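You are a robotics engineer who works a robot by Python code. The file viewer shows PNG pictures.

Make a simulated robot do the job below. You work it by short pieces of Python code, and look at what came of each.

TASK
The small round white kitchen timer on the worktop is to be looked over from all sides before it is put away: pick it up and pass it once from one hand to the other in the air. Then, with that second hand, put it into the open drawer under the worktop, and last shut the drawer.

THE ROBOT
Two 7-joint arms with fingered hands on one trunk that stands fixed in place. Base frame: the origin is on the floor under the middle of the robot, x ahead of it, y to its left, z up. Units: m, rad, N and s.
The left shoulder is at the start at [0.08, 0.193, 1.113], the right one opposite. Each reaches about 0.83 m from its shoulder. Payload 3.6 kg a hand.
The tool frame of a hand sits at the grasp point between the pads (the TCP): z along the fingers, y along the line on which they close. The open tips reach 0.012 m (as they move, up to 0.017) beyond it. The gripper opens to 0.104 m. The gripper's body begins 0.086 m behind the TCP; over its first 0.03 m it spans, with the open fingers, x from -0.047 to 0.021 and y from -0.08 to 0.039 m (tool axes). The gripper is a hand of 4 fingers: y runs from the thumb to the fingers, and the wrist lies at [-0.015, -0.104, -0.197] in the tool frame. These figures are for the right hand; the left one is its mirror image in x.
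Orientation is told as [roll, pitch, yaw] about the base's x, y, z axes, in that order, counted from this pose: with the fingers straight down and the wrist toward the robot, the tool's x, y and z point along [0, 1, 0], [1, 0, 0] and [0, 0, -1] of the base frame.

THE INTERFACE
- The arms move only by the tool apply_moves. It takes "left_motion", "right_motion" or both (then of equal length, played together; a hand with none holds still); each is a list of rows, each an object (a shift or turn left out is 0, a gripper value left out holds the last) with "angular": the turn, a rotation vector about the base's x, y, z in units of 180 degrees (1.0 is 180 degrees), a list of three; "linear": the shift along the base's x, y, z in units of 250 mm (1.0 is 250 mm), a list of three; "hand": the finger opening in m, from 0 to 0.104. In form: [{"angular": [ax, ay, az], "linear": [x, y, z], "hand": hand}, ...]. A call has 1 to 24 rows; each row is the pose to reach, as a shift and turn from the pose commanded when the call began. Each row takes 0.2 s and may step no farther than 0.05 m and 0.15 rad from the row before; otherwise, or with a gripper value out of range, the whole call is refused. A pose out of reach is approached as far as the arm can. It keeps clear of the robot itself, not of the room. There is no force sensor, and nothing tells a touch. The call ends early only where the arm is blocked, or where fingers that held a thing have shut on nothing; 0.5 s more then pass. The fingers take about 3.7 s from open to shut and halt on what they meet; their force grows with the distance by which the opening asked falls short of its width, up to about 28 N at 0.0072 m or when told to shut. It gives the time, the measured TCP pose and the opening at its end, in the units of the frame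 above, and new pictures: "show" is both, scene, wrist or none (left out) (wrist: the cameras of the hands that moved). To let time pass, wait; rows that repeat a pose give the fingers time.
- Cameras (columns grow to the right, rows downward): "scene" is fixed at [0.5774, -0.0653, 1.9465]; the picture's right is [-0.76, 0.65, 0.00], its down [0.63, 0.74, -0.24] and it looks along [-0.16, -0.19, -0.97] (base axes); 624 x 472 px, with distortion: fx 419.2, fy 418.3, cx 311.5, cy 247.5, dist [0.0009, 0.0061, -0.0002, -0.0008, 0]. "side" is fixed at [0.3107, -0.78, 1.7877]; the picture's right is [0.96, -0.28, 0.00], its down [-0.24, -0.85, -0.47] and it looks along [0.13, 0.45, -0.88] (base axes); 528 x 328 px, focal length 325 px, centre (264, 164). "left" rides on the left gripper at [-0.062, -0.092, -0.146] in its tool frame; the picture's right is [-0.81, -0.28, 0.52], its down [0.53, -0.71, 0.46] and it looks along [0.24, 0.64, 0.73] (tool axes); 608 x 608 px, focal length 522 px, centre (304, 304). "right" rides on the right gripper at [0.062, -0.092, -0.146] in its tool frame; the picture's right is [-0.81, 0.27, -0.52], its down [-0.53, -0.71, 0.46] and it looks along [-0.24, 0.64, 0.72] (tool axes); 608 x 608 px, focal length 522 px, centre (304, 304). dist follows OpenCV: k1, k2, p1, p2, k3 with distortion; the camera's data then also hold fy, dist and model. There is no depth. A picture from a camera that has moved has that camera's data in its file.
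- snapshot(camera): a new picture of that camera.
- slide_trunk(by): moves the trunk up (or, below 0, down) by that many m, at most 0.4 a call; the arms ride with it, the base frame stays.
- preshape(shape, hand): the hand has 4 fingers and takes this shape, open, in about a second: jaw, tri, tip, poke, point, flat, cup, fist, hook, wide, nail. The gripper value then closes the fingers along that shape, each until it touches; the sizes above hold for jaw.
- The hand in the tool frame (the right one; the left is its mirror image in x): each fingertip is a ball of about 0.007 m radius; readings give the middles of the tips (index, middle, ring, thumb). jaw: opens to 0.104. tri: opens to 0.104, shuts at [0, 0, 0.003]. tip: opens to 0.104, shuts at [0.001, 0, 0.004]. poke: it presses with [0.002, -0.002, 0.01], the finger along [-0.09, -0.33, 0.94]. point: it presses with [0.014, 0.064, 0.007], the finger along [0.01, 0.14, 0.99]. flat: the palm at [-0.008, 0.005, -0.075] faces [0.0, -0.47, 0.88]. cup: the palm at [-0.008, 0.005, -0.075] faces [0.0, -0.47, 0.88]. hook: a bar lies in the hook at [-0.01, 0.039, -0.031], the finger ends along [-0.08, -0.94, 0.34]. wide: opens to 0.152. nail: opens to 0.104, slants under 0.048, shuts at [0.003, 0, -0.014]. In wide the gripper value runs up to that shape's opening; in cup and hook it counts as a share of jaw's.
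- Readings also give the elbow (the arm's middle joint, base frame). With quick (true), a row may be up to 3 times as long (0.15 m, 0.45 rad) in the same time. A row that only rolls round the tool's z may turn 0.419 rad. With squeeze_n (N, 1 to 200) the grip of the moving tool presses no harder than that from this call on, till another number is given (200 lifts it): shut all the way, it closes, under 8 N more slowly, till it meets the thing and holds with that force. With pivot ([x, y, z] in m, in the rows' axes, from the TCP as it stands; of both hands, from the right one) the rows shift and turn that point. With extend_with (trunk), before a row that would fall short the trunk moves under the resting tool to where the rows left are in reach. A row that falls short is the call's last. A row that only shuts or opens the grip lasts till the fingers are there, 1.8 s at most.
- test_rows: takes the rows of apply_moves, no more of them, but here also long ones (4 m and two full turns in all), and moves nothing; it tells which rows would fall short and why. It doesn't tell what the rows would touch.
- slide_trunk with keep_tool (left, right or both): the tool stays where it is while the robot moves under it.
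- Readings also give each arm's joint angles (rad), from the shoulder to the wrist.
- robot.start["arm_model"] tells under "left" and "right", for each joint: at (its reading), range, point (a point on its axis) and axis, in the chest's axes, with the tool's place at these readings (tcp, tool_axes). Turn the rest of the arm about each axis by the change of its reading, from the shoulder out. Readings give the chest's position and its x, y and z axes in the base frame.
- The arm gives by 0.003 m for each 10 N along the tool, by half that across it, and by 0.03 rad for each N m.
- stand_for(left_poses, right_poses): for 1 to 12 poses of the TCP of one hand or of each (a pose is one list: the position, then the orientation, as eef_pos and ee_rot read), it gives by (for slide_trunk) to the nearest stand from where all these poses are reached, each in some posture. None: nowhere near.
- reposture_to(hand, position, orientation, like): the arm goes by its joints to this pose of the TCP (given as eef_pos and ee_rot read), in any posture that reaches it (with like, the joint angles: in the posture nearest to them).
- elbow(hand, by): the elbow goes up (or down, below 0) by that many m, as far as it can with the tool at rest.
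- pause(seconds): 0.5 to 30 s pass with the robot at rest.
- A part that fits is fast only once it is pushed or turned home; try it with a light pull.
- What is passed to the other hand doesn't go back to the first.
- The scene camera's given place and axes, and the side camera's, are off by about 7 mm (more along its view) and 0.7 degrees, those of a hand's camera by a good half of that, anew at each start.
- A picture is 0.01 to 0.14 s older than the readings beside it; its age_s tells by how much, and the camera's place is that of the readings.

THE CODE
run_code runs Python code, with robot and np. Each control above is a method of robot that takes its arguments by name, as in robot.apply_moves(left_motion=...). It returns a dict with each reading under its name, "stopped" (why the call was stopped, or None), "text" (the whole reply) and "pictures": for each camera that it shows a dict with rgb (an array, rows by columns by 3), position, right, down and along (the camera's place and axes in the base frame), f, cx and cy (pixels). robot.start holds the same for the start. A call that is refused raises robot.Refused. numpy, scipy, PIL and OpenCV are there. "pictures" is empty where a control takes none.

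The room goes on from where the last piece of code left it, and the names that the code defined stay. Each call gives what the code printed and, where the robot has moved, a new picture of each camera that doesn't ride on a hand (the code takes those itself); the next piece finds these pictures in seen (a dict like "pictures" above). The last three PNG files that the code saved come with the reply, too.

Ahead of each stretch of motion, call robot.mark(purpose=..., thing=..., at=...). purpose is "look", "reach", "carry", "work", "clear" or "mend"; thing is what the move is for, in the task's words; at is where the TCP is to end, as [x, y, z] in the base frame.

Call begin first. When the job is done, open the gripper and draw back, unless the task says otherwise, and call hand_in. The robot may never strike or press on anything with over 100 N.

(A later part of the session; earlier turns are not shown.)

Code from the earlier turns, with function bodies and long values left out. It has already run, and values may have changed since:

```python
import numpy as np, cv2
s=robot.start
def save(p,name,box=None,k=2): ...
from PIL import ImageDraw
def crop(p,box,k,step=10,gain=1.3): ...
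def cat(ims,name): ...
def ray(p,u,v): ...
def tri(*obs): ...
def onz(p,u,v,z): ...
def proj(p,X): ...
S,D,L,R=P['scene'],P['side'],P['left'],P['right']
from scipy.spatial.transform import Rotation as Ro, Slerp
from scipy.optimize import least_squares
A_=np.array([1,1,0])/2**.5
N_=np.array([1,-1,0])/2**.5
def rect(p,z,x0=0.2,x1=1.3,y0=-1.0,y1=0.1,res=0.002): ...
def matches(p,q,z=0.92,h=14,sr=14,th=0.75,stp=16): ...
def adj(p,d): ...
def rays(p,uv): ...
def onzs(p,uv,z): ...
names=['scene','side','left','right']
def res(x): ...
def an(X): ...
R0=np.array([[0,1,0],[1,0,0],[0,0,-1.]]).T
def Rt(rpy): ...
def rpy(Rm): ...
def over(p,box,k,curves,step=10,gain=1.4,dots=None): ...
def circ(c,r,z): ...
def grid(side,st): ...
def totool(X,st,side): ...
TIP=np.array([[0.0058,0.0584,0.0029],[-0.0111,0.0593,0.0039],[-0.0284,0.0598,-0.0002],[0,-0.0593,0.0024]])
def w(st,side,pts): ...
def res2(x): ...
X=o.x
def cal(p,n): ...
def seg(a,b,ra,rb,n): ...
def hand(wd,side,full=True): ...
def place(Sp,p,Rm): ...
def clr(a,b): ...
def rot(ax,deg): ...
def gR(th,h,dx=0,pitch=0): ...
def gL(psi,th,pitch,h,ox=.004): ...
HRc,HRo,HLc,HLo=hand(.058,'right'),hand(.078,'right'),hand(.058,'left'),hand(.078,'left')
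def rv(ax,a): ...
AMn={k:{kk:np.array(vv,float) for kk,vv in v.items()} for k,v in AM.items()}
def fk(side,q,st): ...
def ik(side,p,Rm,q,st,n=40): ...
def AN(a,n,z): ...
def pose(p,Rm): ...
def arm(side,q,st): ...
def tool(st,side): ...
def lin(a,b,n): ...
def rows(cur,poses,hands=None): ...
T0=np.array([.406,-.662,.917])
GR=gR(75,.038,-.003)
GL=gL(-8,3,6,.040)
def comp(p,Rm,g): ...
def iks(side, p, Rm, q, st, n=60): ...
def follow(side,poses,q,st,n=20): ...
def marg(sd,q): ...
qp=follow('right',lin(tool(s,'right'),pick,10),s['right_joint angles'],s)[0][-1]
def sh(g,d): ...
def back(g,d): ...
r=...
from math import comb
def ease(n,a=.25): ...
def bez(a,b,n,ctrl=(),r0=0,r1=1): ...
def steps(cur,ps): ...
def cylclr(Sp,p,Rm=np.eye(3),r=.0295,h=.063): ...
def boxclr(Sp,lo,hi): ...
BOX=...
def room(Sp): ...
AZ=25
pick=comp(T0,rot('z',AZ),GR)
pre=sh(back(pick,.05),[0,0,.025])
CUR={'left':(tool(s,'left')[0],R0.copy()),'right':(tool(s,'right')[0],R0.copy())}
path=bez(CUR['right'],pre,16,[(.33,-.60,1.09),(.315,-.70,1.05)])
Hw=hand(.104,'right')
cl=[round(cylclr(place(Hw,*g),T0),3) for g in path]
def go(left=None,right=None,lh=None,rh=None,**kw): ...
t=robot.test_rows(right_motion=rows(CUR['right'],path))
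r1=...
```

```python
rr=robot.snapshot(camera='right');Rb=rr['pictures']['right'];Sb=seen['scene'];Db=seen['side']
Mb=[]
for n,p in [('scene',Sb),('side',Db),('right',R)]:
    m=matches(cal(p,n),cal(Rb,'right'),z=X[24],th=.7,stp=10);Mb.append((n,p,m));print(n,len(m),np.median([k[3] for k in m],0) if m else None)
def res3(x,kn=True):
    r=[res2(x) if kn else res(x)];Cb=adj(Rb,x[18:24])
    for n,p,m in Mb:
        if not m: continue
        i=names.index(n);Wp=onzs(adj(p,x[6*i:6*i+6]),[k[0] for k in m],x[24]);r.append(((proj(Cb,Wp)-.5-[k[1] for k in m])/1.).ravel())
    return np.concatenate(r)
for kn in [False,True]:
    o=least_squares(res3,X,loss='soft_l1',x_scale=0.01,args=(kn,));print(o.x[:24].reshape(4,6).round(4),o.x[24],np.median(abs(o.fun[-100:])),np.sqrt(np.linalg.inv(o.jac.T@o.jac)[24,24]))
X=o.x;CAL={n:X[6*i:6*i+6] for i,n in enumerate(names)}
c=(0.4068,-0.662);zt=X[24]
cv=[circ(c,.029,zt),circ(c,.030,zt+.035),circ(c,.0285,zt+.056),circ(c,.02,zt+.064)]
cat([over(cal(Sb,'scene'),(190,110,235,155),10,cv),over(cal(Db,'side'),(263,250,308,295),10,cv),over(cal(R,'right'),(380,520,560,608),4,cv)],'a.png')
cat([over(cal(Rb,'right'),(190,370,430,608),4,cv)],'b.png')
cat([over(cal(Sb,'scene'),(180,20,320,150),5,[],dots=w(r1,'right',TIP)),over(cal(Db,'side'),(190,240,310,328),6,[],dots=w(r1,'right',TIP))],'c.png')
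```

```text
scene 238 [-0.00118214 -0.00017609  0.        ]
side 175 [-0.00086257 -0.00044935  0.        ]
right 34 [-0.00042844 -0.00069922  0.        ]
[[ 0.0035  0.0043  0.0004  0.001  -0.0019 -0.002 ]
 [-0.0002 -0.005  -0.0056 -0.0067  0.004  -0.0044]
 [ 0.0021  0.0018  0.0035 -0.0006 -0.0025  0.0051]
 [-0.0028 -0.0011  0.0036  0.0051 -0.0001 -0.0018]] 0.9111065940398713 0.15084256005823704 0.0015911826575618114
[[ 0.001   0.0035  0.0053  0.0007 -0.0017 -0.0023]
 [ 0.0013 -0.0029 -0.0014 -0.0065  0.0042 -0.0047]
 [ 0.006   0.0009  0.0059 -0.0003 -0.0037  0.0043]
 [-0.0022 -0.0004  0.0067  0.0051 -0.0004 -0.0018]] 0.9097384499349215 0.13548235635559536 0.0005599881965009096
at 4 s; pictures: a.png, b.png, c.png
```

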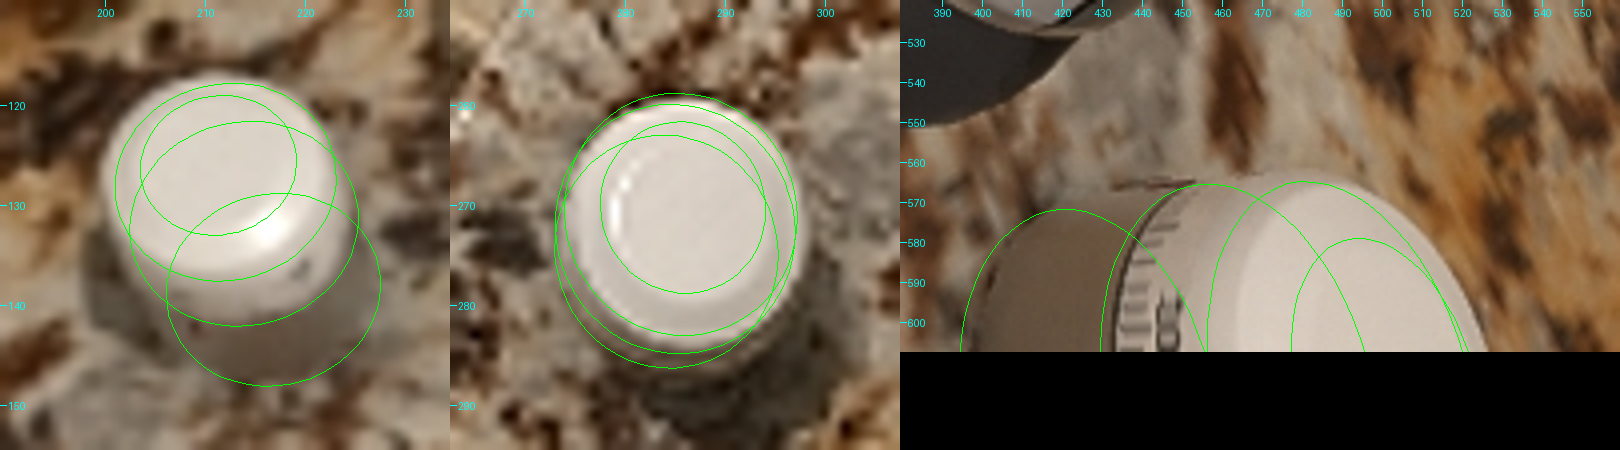

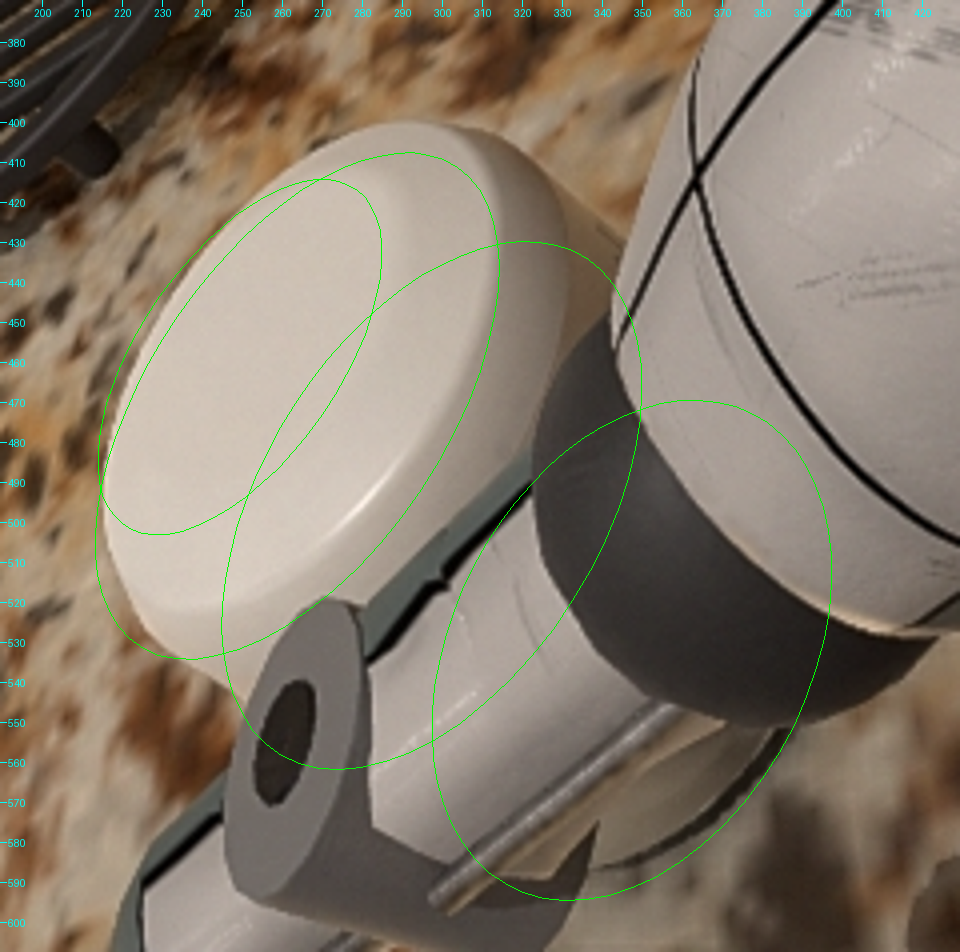

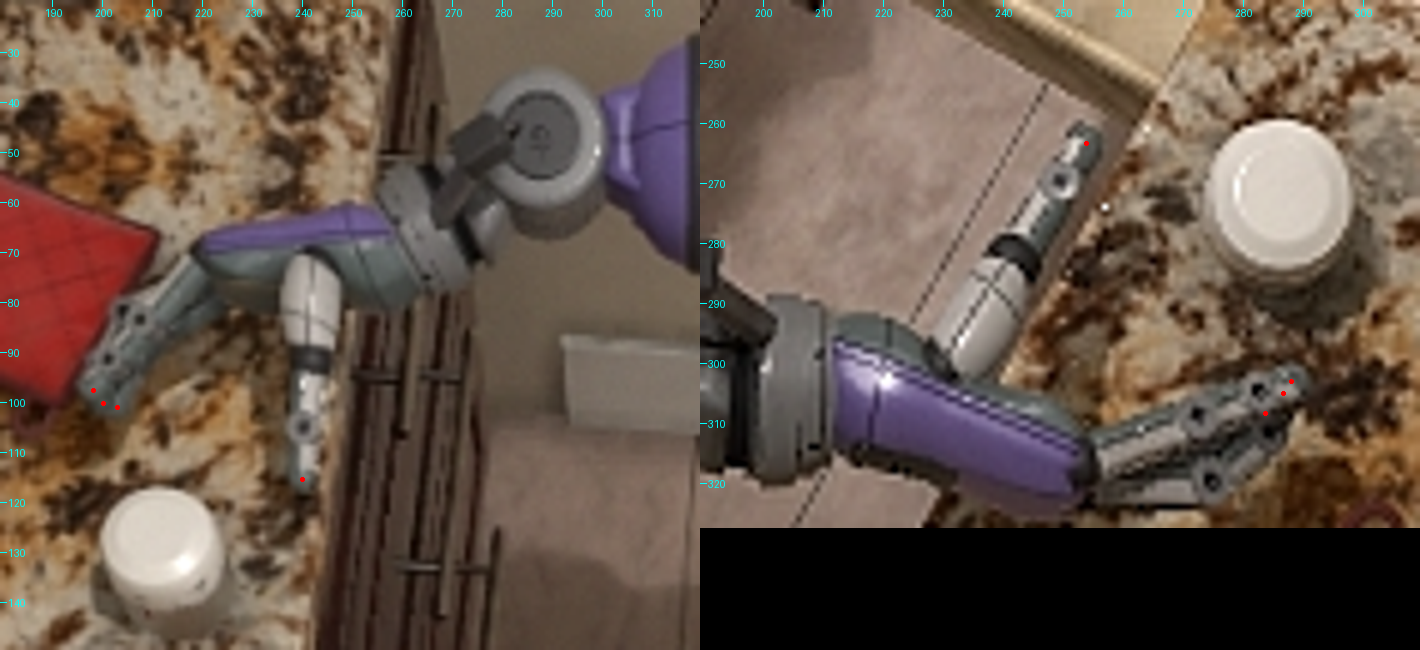

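```python
from scipy.spatial import ConvexHull
def zp(pts,box,k): return np.array(pts,float)/k+np.array(box[:2])-.5
def sild(p,Wp,uv):
    h=ConvexHull(proj(p,Wp));return (np.array(uv)@h.equations[:,:2].T+h.equations[:,2]).max(1)
obs=[(cal(Rb,'right'),zp([(405,121),(330,140),(250,200),(170,305),(120,410),(103,500),(115,580),(150,640),(235,697),(460,128),(520,152),(560,190),(625,240),(785,735),(722,812),(650,853),(590,868)],(190,370),4),1.5),
(cal(R,'right'),zp([(620,253),(720,290),(800,365),(870,490),(520,262),(400,272),(250,300),(170,360),(125,440)],(380,520),6),1.5),
(cal(S,'scene'),zp([(320,147),(230,180),(183,270),(400,168),(455,235),(478,320),(200,380)],(185,105),12),.6),
(cal(D,'side'),zp([(322,142),(420,185),(466,290),(225,185),(178,290),(322,466)],(260,248),12),.6)]
def prof(x): return [(x[2],0),(x[3],.008),(x[3],.037),(x[4],x[5]),(x[4]-.003,x[5]+.006),(.02,x[6])]
def f(x):
    Wp=np.vstack([circ(x[:2],r,X[24]+z) for r,z in prof(x)])
    return np.concatenate([sild(p,Wp,uv)/sg for p,uv,sg in obs])
o=least_squares(f,[.408,-.663,.028,.03,.03,.053,.063],x_scale=.001);print(o.x.round(4),o.fun.round(1));TX=o.x;PROF=prof(TX)
cv=[circ(TX[:2],r,X[24]+z) for r,z in PROF]
cat([over(cal(Rb,'right'),(190,370,430,608),3,cv),over(cal(R,'right'),(380,520,560,608),4,cv)],'b.png')
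Hs=place(hand(.104,'right'),*tool(r1,'right'))
def sph(p,box,k,Sp,col=(0,255,0),im=None):
    im=im or crop(p,box,k,10,1.4);d=ImageDraw.Draw(im)
    for (u,v),q in zip((proj(p,Sp[:,:3])-box[:2]+.5)*k,Sp):
        r=q[3]*p['f']/((q[:3]-p['position'])@p['along'])*k;d.ellipse([u-r,v-r,u+r,v+r],outline=col)
    return im
cat([sph(cal(Sb,'scene'),(180,20,320,150),5,Hs),sph(cal(Db,'side'),(190,240,310,328),7,Hs)],'c.png')
```

```text
[ 0.4083 -0.6653  0.0297  0.0306  0.0311  0.0517  0.0616] [-0.   0.4  0.1 -0.6 -0.6 -0.5  0.7  0.3  0.3 -0.1  0.  -0.3  0.7  0.6
  0.9 -0.  -0.4 -0.3  0.6  0.4  0.5 -0.4  0.5  0.7 -0.4 -0.   0.6  0.3
 -0.6  0.4 -0.3 -1.4  1.2 -0.1 -0.5 -1.2 -1.  -1.  -2.3]
at 4 s; pictures: b.png, c.png
```

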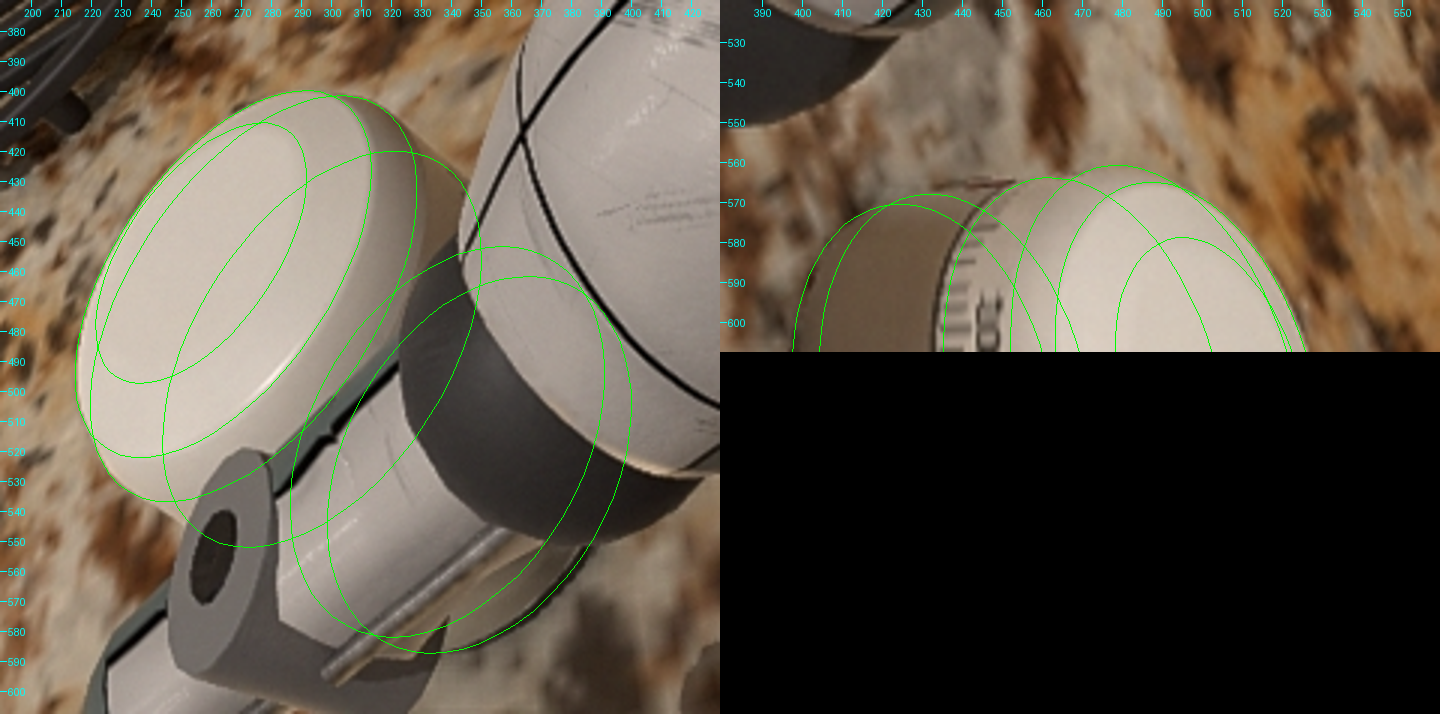

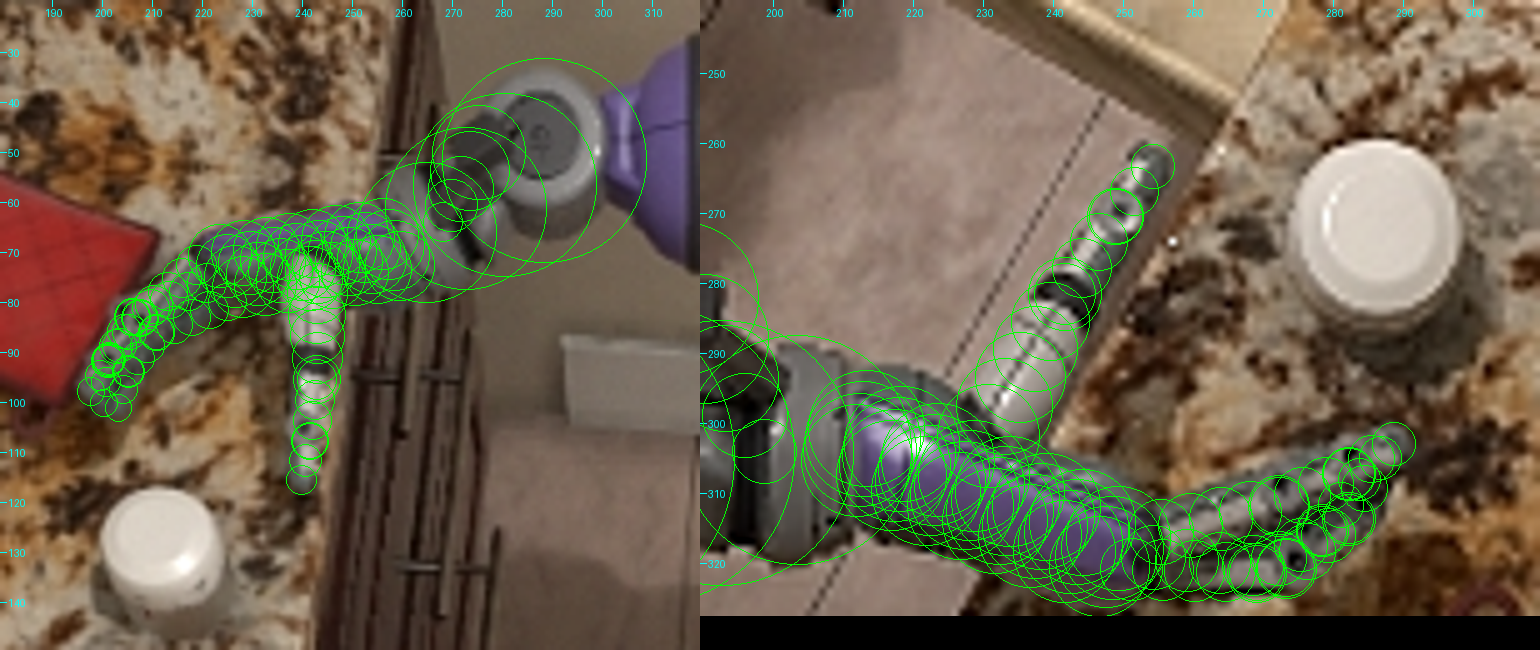

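```python
T0=np.array([.408,-.665,.910]);GR=gR(75,.040,-.001)
pick=sh(comp(T0,rot('z',AZ),GR),[.0005,0,.001])
path=bez(CUR['right'],pick,7,[pick[0]-rot('z',AZ)@[.025,0,-.010]])
hs=[.104,.100,.096,.092,.087,.082,.076]
print([round(cylclr(place(hand(h,'right'),*g),T0,r=.031),3) for g,h in zip(path,hs)],(lambda q:(q[:,2]-q[:,3]).min())(place(hand(.061,'right'),*pick)))
robot.mark(purpose='reach',thing='kitchen timer',at=[float(v) for v in pick[0]])
r2=go(right=path+[pick],rh=hs+[0.0],squeeze_n=14,show='wrist');save(r2['pictures']['right'],'a.png',k=1.5)
```

```text
[np.float64(0.035), np.float64(0.029), np.float64(0.022), np.float64(0.017), np.float64(0.013), np.float64(0.009), np.float64(0.006)] 0.9169540768639062
right err [-0.0011 -0.0006  0.0014] [-0.003 -0.005 -0.001]
stopped: None
clock: 7.1
left_eef_pos: [0.5366, -0.0438, 1.1288]
left_ee_rot: [0.002, 0.001, 0.0]
left_gripper_width: 0.1038
left_shape: jaw
left_fingertips: [[-0.0058, 0.0582, 0.0031], [0.0106, 0.0592, 0.0043], [0.0281, 0.0599, 0.0001], [0.0006, -0.059, 0.0023]]
left_joint angles: [2.489, 0.232, -1.34, 1.562, -1.85, 1.726, -1.866]
left_elbow: [0.367, 0.2369, 1.2334]
right_eef_pos: [0.4065, -0.666, 0.9524]
right_ee_rot: [1.312, -0.005, -1.135]
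right_gripper_width: 0.0552
right_shape: jaw
right_fingertips: [[0.0064, 0.0335, 0.0044], [-0.0112, 0.0341, 0.0037], [-0.0281, 0.0335, -0.0004], [0.0017, -0.0365, 0.0027]]
right_joint angles: [2.716, 2.142, -2.128, 1.447, 2.489, -0.384, 0.141]
right_elbow: [-0.0334, -0.4687, 1.0193]
right joints allow a turn about the tool's z of: [1.92, -0.175]
trunk travel left (down, up): [-0.345, 0.191]
chest position: [0.0632, -0.0006, 1.1246]
chest axes: [[0.8495, 0.0, -0.5276], [0.0, 1.0, 0.0], [0.5276, 0.0, 0.8495]]
at 7 s; pictures: scene, side, a.png
```

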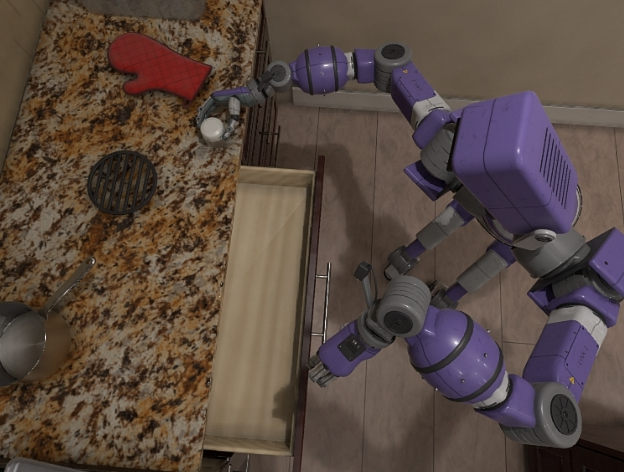

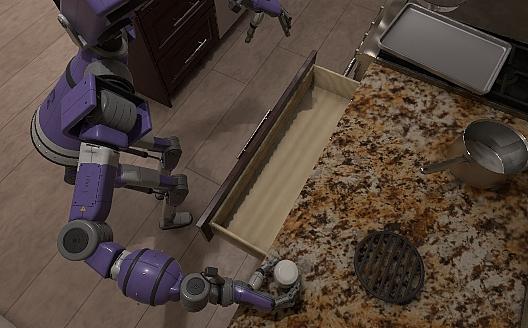

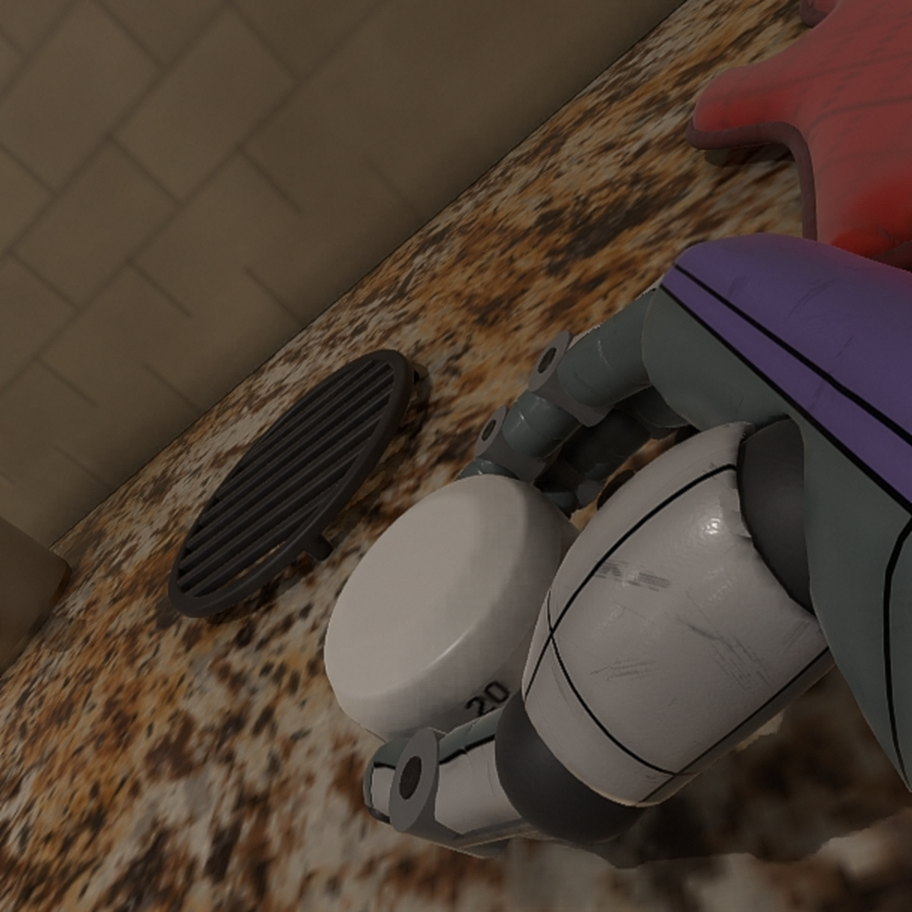

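```python
rr=robot.snapshot(camera='right');Rc=cal(rr['pictures']['right'],'right');Sc=cal(seen['scene'],'scene');Dc=cal(seen['side'],'side')
print({k:rr[k] for k in rr if 'right' in k})
def tcv(p,Rm): return [circ((0,0),r,z)@Rm.T+p for r,z in PROF]
cv=tcv(T0,np.eye(3))
cat([over(Rc,(190,290,430,560),3,cv),sph(Dc,(235,240,315,328),9,place(hand(.056,'right',False),*tool(r2,'right')))],'a.png')
cat([over(Sc,(185,85,265,160),9,[]),over(Dc,(235,240,315,328),9,[])],'b.png')
```

```text
{}
at 7 s; pictures: a.png, b.png
```

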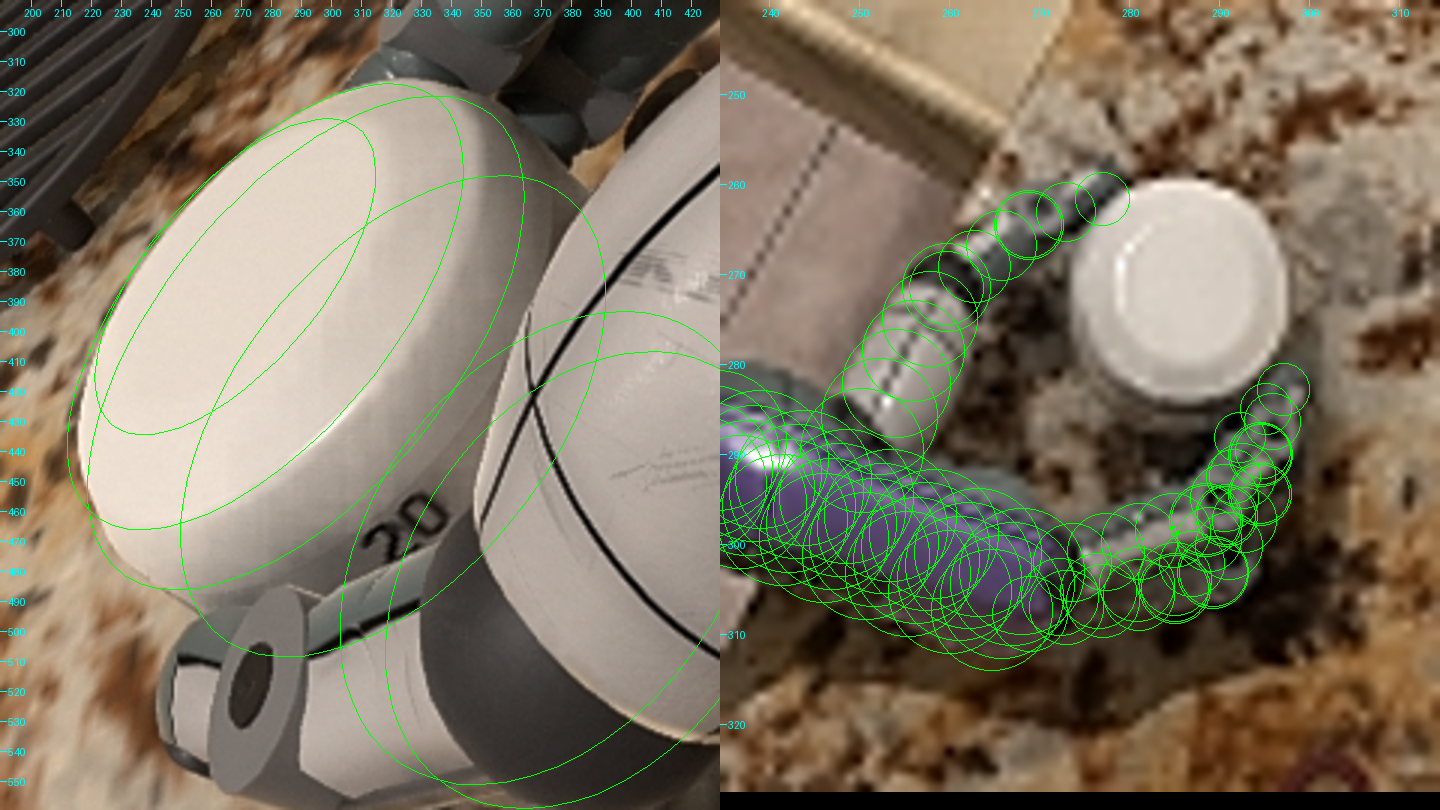

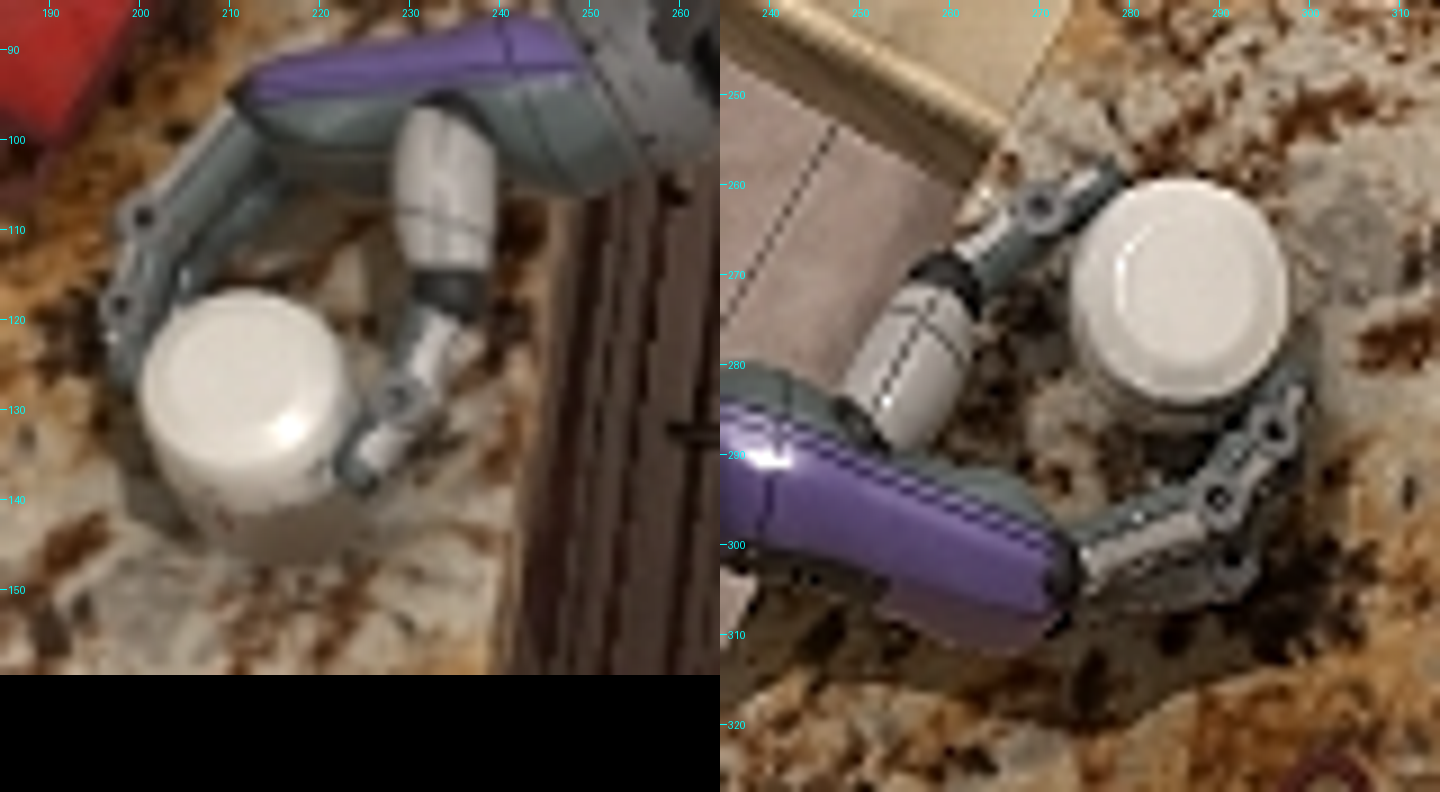

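```python
pt,Rt_=tool(r2,'right');Tn=T0+[-.0003,-.0008,0];Rz=rot('z',AZ)
GR=(Rz.T@(pt-Tn),Rz.T@Rt_);print(GR[0])
HRc,HRo,HLc,HLo=hand(.057,'right'),hand(.082,'right'),hand(.057,'left'),hand(.080,'left')
a=place(HRc,*GR);ao=place(HRo,*GR)
for h in [.036,.040]:
  for ptc in [0,5,8]:
    for thL in [0,5]:
        print(h,ptc,thL,[int(1000*min(clr(a,place(HLo,*g)),clr(ao,place(HLc,*g)),clr(a,place(HLc,*g)))) for g in [gL(ps,thL,ptc,h,.006) for ps in (-20,-15,-10,-5,0,5)]])
GL=gL(-10,2,5,.039,.006)
HP=np.array([.56,-.2,1.03]);HRm=rot('x',-45)@rot('z',80)
hr=comp(HP,HRm,GR);hl=comp(HP,HRm,GL);lpre=sh(hl,HRm@[0,0,.06])
n=22
pr=bez(CUR['right'],hr,n,[CUR['right'][0]+[0,0,.07],CUR['right'][0]+[0,.03,.13],(.50,-.36,1.07)],r0=.08)
pl=bez(CUR['left'],lpre,n)
print(steps(CUR['right'],pr),steps(CUR['left'],pl),hr[0],lpre[0])
print(np.array([g[0] for g in pr[:6]]).round(3))
print([round(float(clr(place(HRc,*g),place(HLo,*k))),3) for g,k in zip(pr,pl)])
print([room(place(HRc,*g))['top'] for g in pr])
print(robot.test_rows(right_motion=rows(CUR['right'],pr+[hr]),left_motion=rows(CUR['left'],pl+[hl]))['text'])
```

```text
[-0.00117209  0.00032588  0.0424    ]
0.036 0 0 [6, 9, 12, 13, 11, 9]
0.036 0 5 [7, 10, 13, 12, 10, 7]
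0.036 5 0 [7, 10, 13, 15, 13, 10]
0.036 5 5 [8, 12, 15, 13, 11, 8]
0.036 8 0 [9, 11, 14, 16, 14, 11]
0.036 8 5 [10, 13, 16, 14, 12, 9]
0.04 0 0 [6, 9, 12, 13, 11, 9]
0.04 0 5 [7, 10, 13, 11, 9, 7]
0.04 5 0 [8, 11, 14, 14, 12, 10]
0.04 5 5 [9, 12, 15, 13, 11, 8]
0.04 8 0 [10, 12, 15, 15, 13, 10]
0.04 8 5 [11, 14, 16, 14, 12, 8]
(np.float64(0.049071364287851596), 0.0765800265671322) (np.float64(0.0054231409919092526), 0.08317884008463976) [ 0.55947554 -0.17079486  1.06075752] [ 0.56582216 -0.12933421  1.10326914]
[[ 0.408 -0.665  0.955]
 [ 0.408 -0.665  0.961]
 [ 0.408 -0.664  0.969]
 [ 0.408 -0.662  0.98 ]
 [ 0.409 -0.658  0.992]
 [ 0.411 -0.65   1.005]]
[0.553, 0.551, 0.548, 0.546, 0.542, 0.536, 0.528, 0.512, 0.484, 0.453, 0.418, 0.379, 0.336, 0.291, 0.244, 0.196, 0.15, 0.112, 0.083, 0.058, 0.039, 0.028]
[0.001, 0.007, 0.015, 0.026, 0.04, 0.055, 0.068, 0.081, 0.092, 0.102, 0.11, 0.116, 0.121, 0.124, 0.128, 0.134, 0.142, 0.151, 0.159, 0.166, 0.171, 0.174]
every row is in reach
left fingertips at the last pose, as now bent (base frame): [[0.592, -0.141, 1.018], [0.576, -0.136, 1.013], [0.561, -0.128, 1.011], [0.546, -0.209, 1.102]]
right fingertips at the last pose, as now bent (base frame): [[0.594, -0.168, 1.064], [0.593, -0.182, 1.056], [0.592, -0.199, 1.051], [0.523, -0.164, 1.054]]
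at 7 s; pictures: scene, side
```

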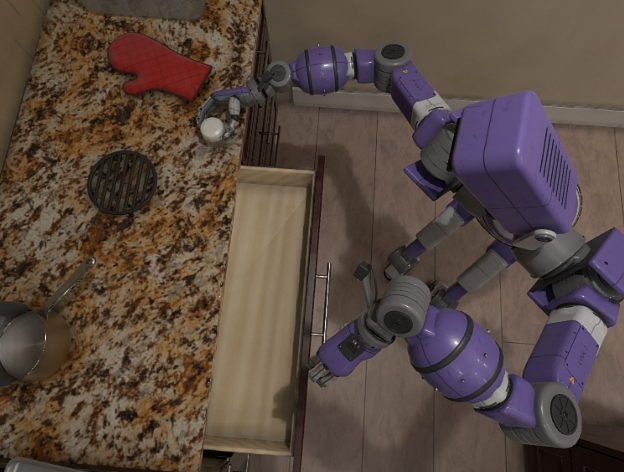

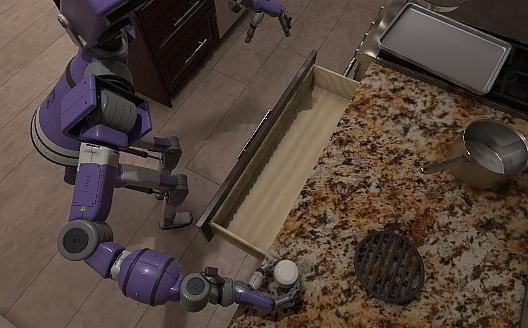

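```python
GL=gL(-9,2,6,.038,.006)
hl=comp(HP,HRm,GL);lpre=sh(hl,HRm@[0,0,.06]);n=24
pr=bez(CUR['right'],hr,n,[CUR['right'][0]+[0,0,.07],CUR['right'][0]+[0,.03,.13],(.50,-.36,1.07)],r0=.08)
pl=bez(CUR['left'],lpre,n)
robot.mark(purpose='carry',thing='kitchen timer',at=[float(v) for v in hr[0]])
lh=[None]*14+[.100,.096,.092,.088,.084]+[None]*5
r3=go(left=pl,right=pr,lh=lh,show='wrist')
Ld=cal(robot.snapshot(camera='left')['pictures']['left'],'left');Rd=cal(robot.snapshot(camera='right')['pictures']['right'],'right')
def timer_from(st,side,G):
    p,Rm=tool(st,side);Rq=Rm@G[1].T;return p-Rq@G[0],Rq
Tp=timer_from(r3,'right',GR);cv=tcv(*Tp)
cat([over(Ld,(0,0,608,608),1,cv,50),over(Rd,(0,0,608,608),1,cv,50)],'a.png')
```

```text
left err [ 0.0009 -0.0012  0.0006] [ 0.     0.004 -0.001]
right err [ 0.0004  0.0009 -0.0007] [-0.001 -0.002 -0.   ]
stopped: None
clock: 12.4
left_eef_pos: [0.5668, -0.1311, 1.1031]
left_ee_rot: [-0.305, 0.834, 1.078]
left_gripper_width: 0.0822
left_shape: jaw
left_fingertips: [[-0.0065, 0.0439, 0.0068], [0.011, 0.0436, 0.0052], [0.0274, 0.0498, 0.0007], [0.0001, -0.0356, 0.0046]]
left_joint angles: [2.382, 0.07, -1.311, 1.098, -1.463, 1.637, -0.773]
left_elbow: [0.3804, 0.1868, 1.1982]
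right_eef_pos: [0.5599, -0.1699, 1.0601]
right_ee_rot: [0.533, -0.129, -0.121]
right_gripper_width: 0.0543
right_shape: jaw
right_fingertips: [[0.0055, 0.0327, 0.0039], [-0.0112, 0.0341, 0.0037], [-0.0277, 0.0337, 0.0005], [-0.0001, -0.0369, 0.0028]]
right_joint angles: [2.136, 1.154, -1.255, 2.046, 1.269, -1.049, 1.246]
right_elbow: [0.2328, -0.4661, 1.1219]
left joints allow a turn about the tool's z of: [1.92, -0.524]
right joints allow a turn about the tool's z of: [2.793, -3.491]
trunk travel left (down, up): [-0.345, 0.191]
chest position: [0.063, 0.0006, 1.1223]
chest axes: [[0.8486, 0.0, -0.5291], [0.0, 1.0, 0.0], [0.5291, 0.0, 0.8486]]
at 12 s; pictures: scene, side, a.png
```

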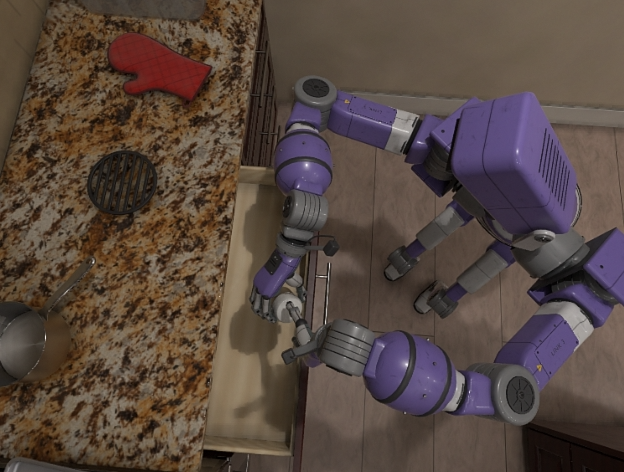

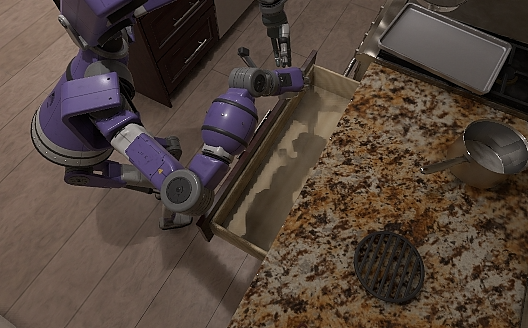

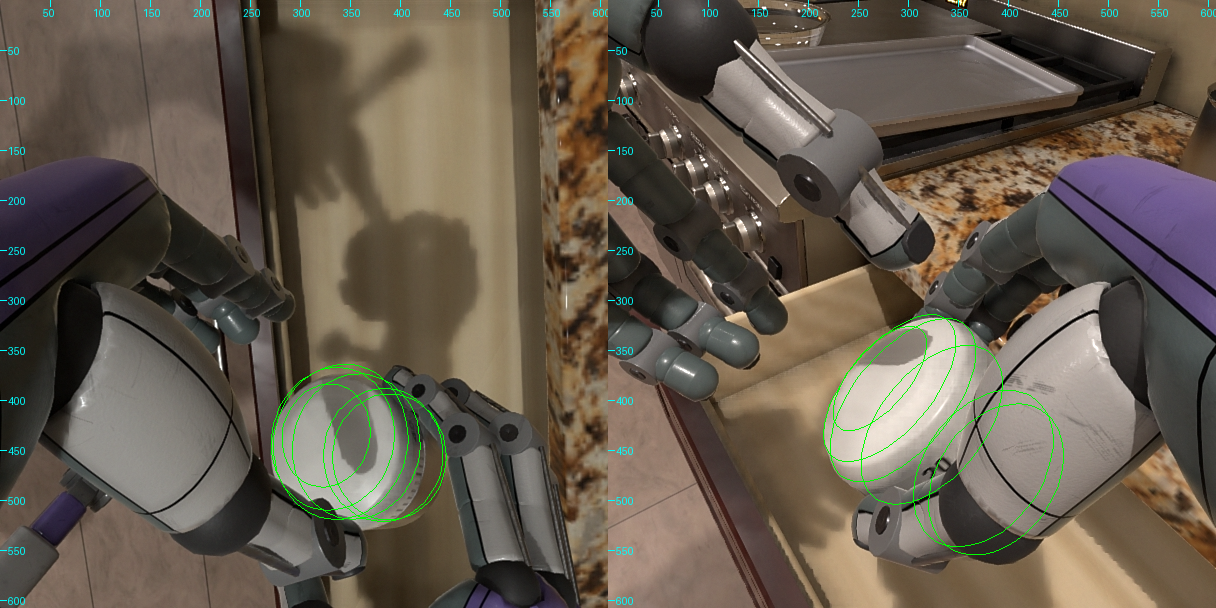

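```python
lt=w(r3,'left',np.array(r3['left_fingertips']));rt=w(r3,'right',np.array(r3['right_fingertips']))
tips=np.c_[np.r_[lt,rt],np.full(8,.007)]
cat([sph(Ld,(190,270,550,608),3,tips)],'a.png')
cat([sph(Rd,(40,190,430,590),3,tips)],'b.png')
Sd=cal(seen['scene'],'scene');Dd=cal(seen['side'],'side')
cat([sph(Sd,(240,255,340,370),7,tips,im=over(Sd,(240,255,340,370),7,cv)),sph(Dd,(240,10,320,110),7,tips)],'c.png')
```

```text
at 12 s; pictures: a.png, b.png, c.png
```

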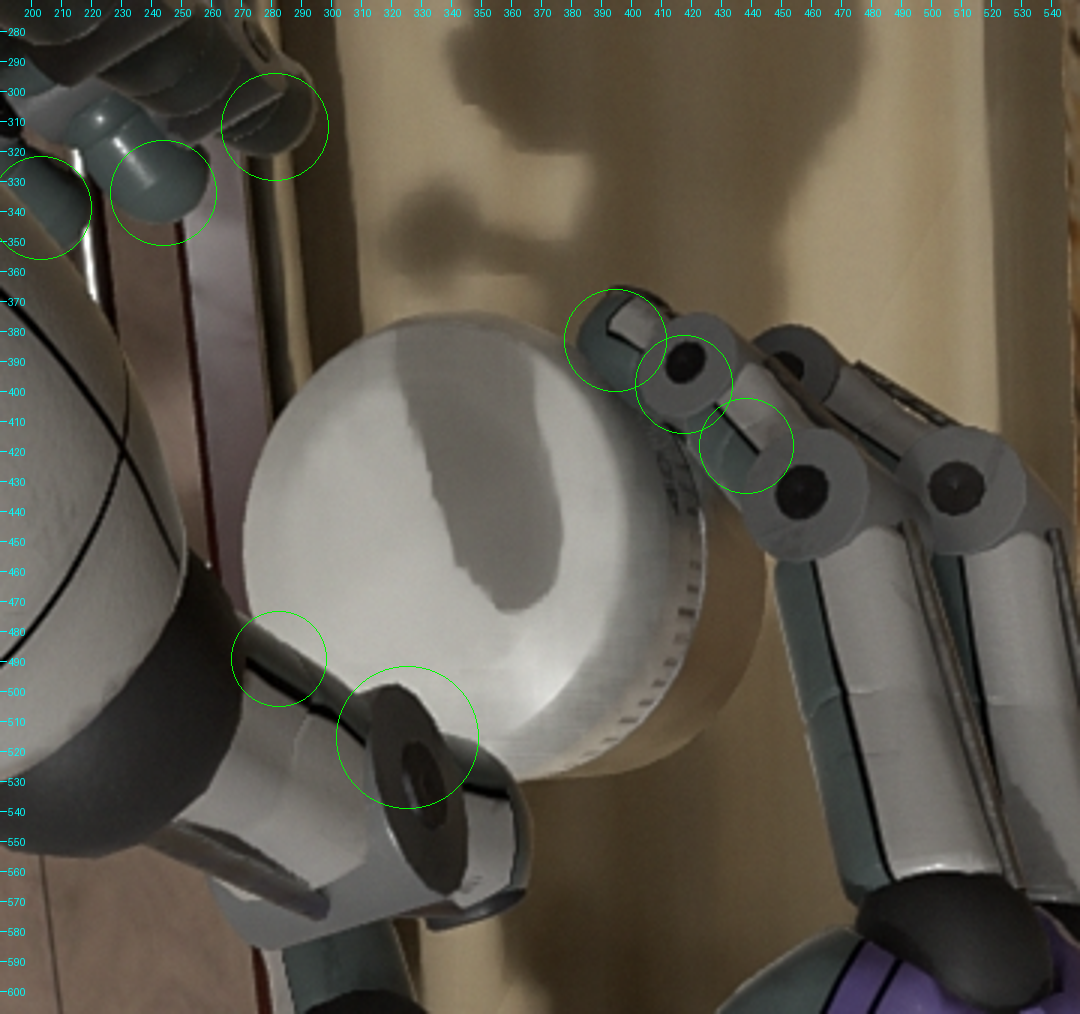

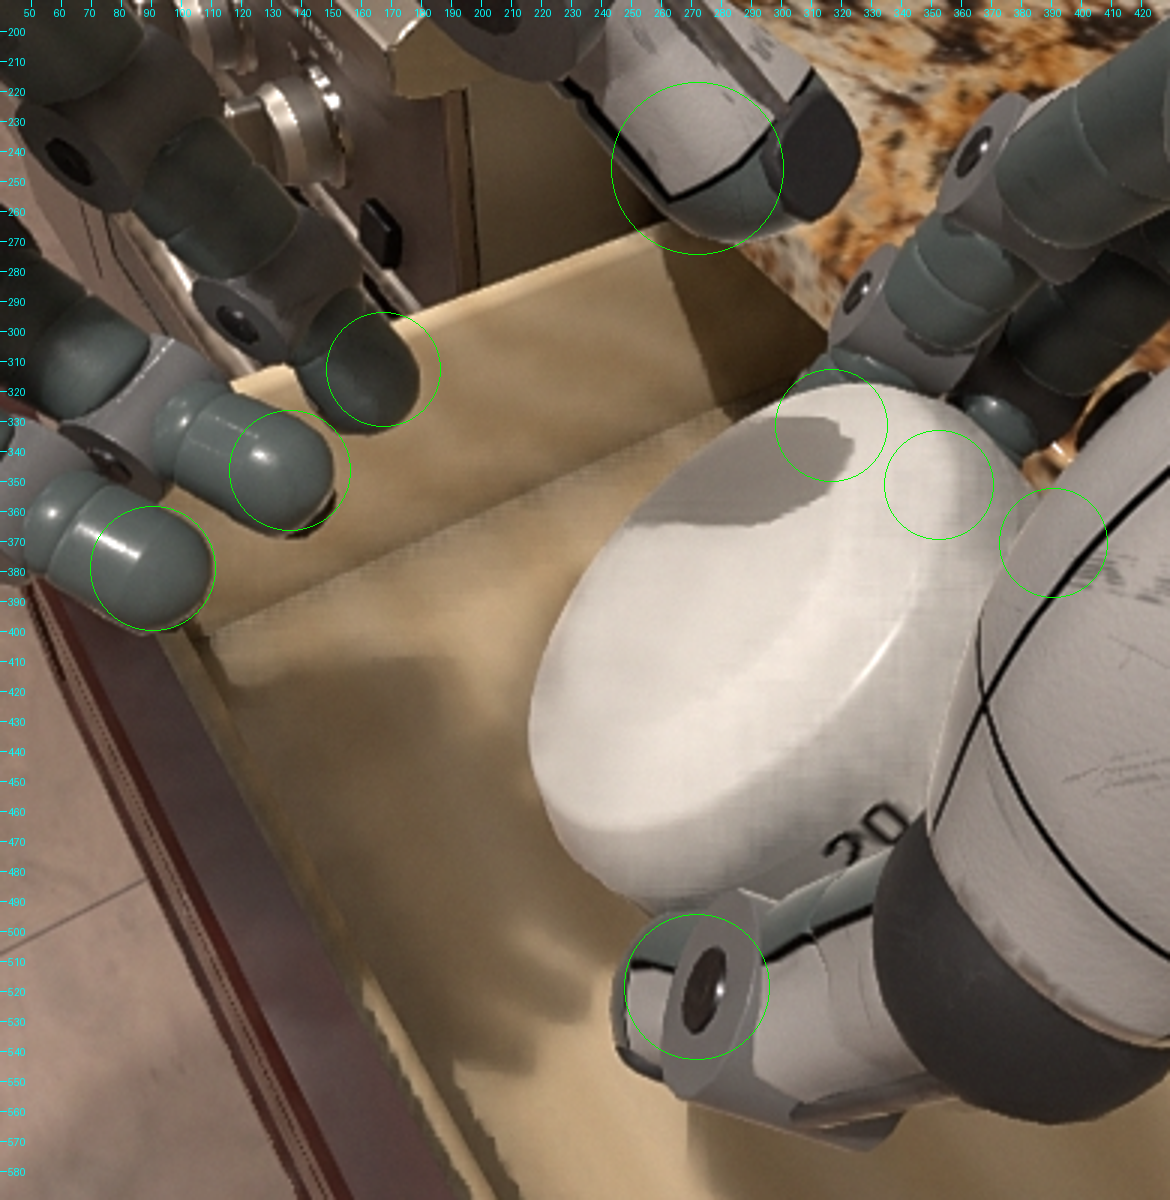

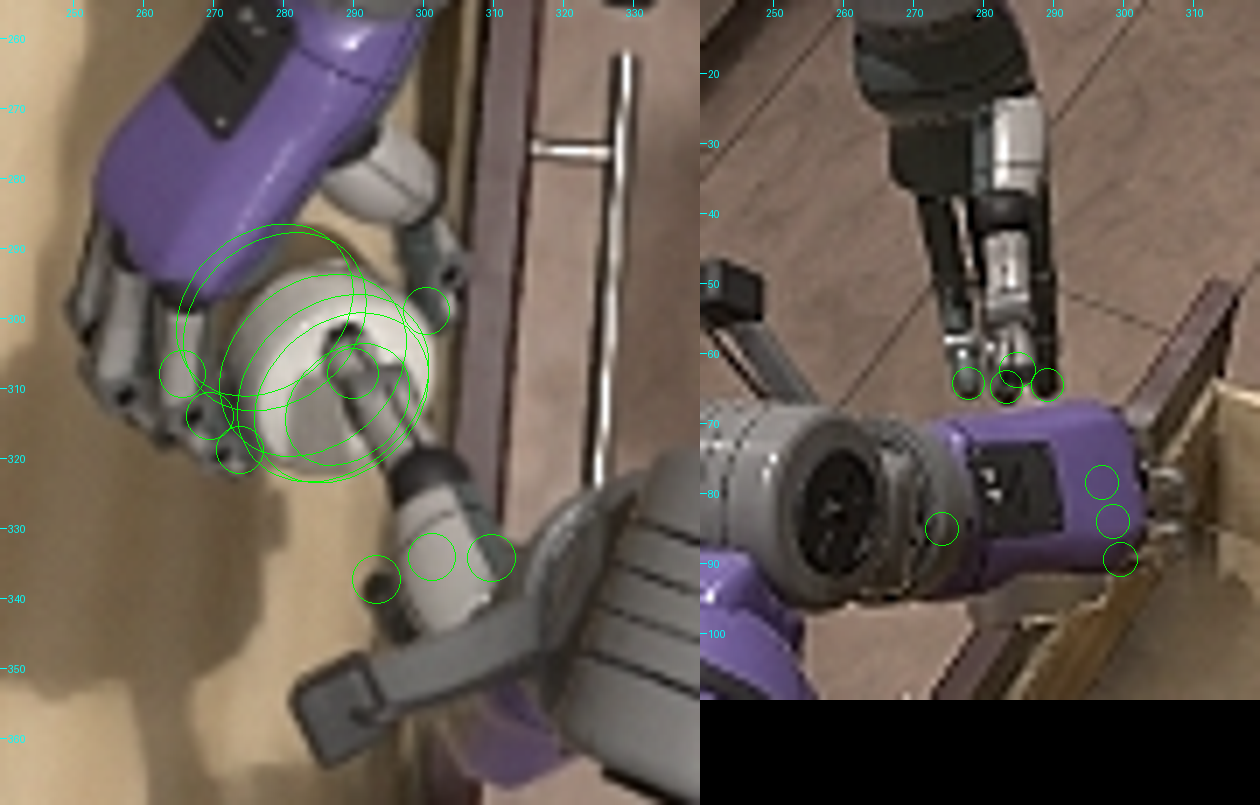

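```python
for nm,a_,b_ in [('thumb',(341,547),(295,240)),('index',(278.5,305),(89,379)),('middle',(242,327),(131,348))]:
    t=tri((Ld,*a_),(Rd,*b_));print(nm,totool(t[0],r3,'left').round(4),t[1])
Le=robot.snapshot(camera='left')['pictures']['left'];Re=robot.snapshot(camera='right')['pictures']['right']
cat([crop(p,(40,100,350,420),2,50) for p in [r3['pictures']['right'],Rd,Re]],'a.png')
obs=[(Ld,zp([(460,312),(380,325),(310,375),(262,450),(243,535),(255,615),(550,337),(520,780),(620,775),(700,735),(748,660),(768,575)],(190,270),3),1.5),
(Rd,zp([(870,384),(760,412),(660,485),(580,580),(535,680),(530,760),(560,835),(610,885),(950,403),(1010,450)],(40,190),3),1.5)]
def fitpose(obs,T,wr=.15):
    def f(x):
        Rm=T[1]@Ro.from_rotvec([x[3],x[4],0]).as_matrix();p=T[0]+T[1]@(x[:3]+[0,0,.04])-Rm@[0,0,.04];Wp=np.vstack(tcv(p,Rm))
        f.T=(p,Rm);return np.concatenate([sild(c,Wp,uv)/sg for c,uv,sg in obs]+[x[3:]/wr])
    o=least_squares(f,np.zeros(5),x_scale=[.001]*3+[.03]*2,diff_step=None);f(o.x);print(o.x.round(4),o.fun.round(1));return f.T
Tq=fitpose(obs,Tp)
cat([over(Ld,(240,340,480,560),3,tcv(*Tq)),over(Rd,(190,290,430,520),3,tcv(*Tq))],'b.png')
```

```text
thumb [ 0.0001 -0.0442  0.0067] [0.0009, 0.0009]
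index [0.0108 0.0644 0.0114] [0.0152, 0.0152]
middle [0.0111 0.0472 0.0048] [0.0002, 0.0002]
[-0.0033  0.0024  0.0006  0.002  -0.0293] [-0.5  0.5  0.  -0.5 -0.7 -1.5 -0.4 -0.1  0.8  0.8 -0.3  0.9 -1.2 -0.4
  0.3  1.2  1.2  0.8  0.  -0.4 -0.8  0.3  0.  -0.2]
at 12 s; pictures: a.png, b.png
```

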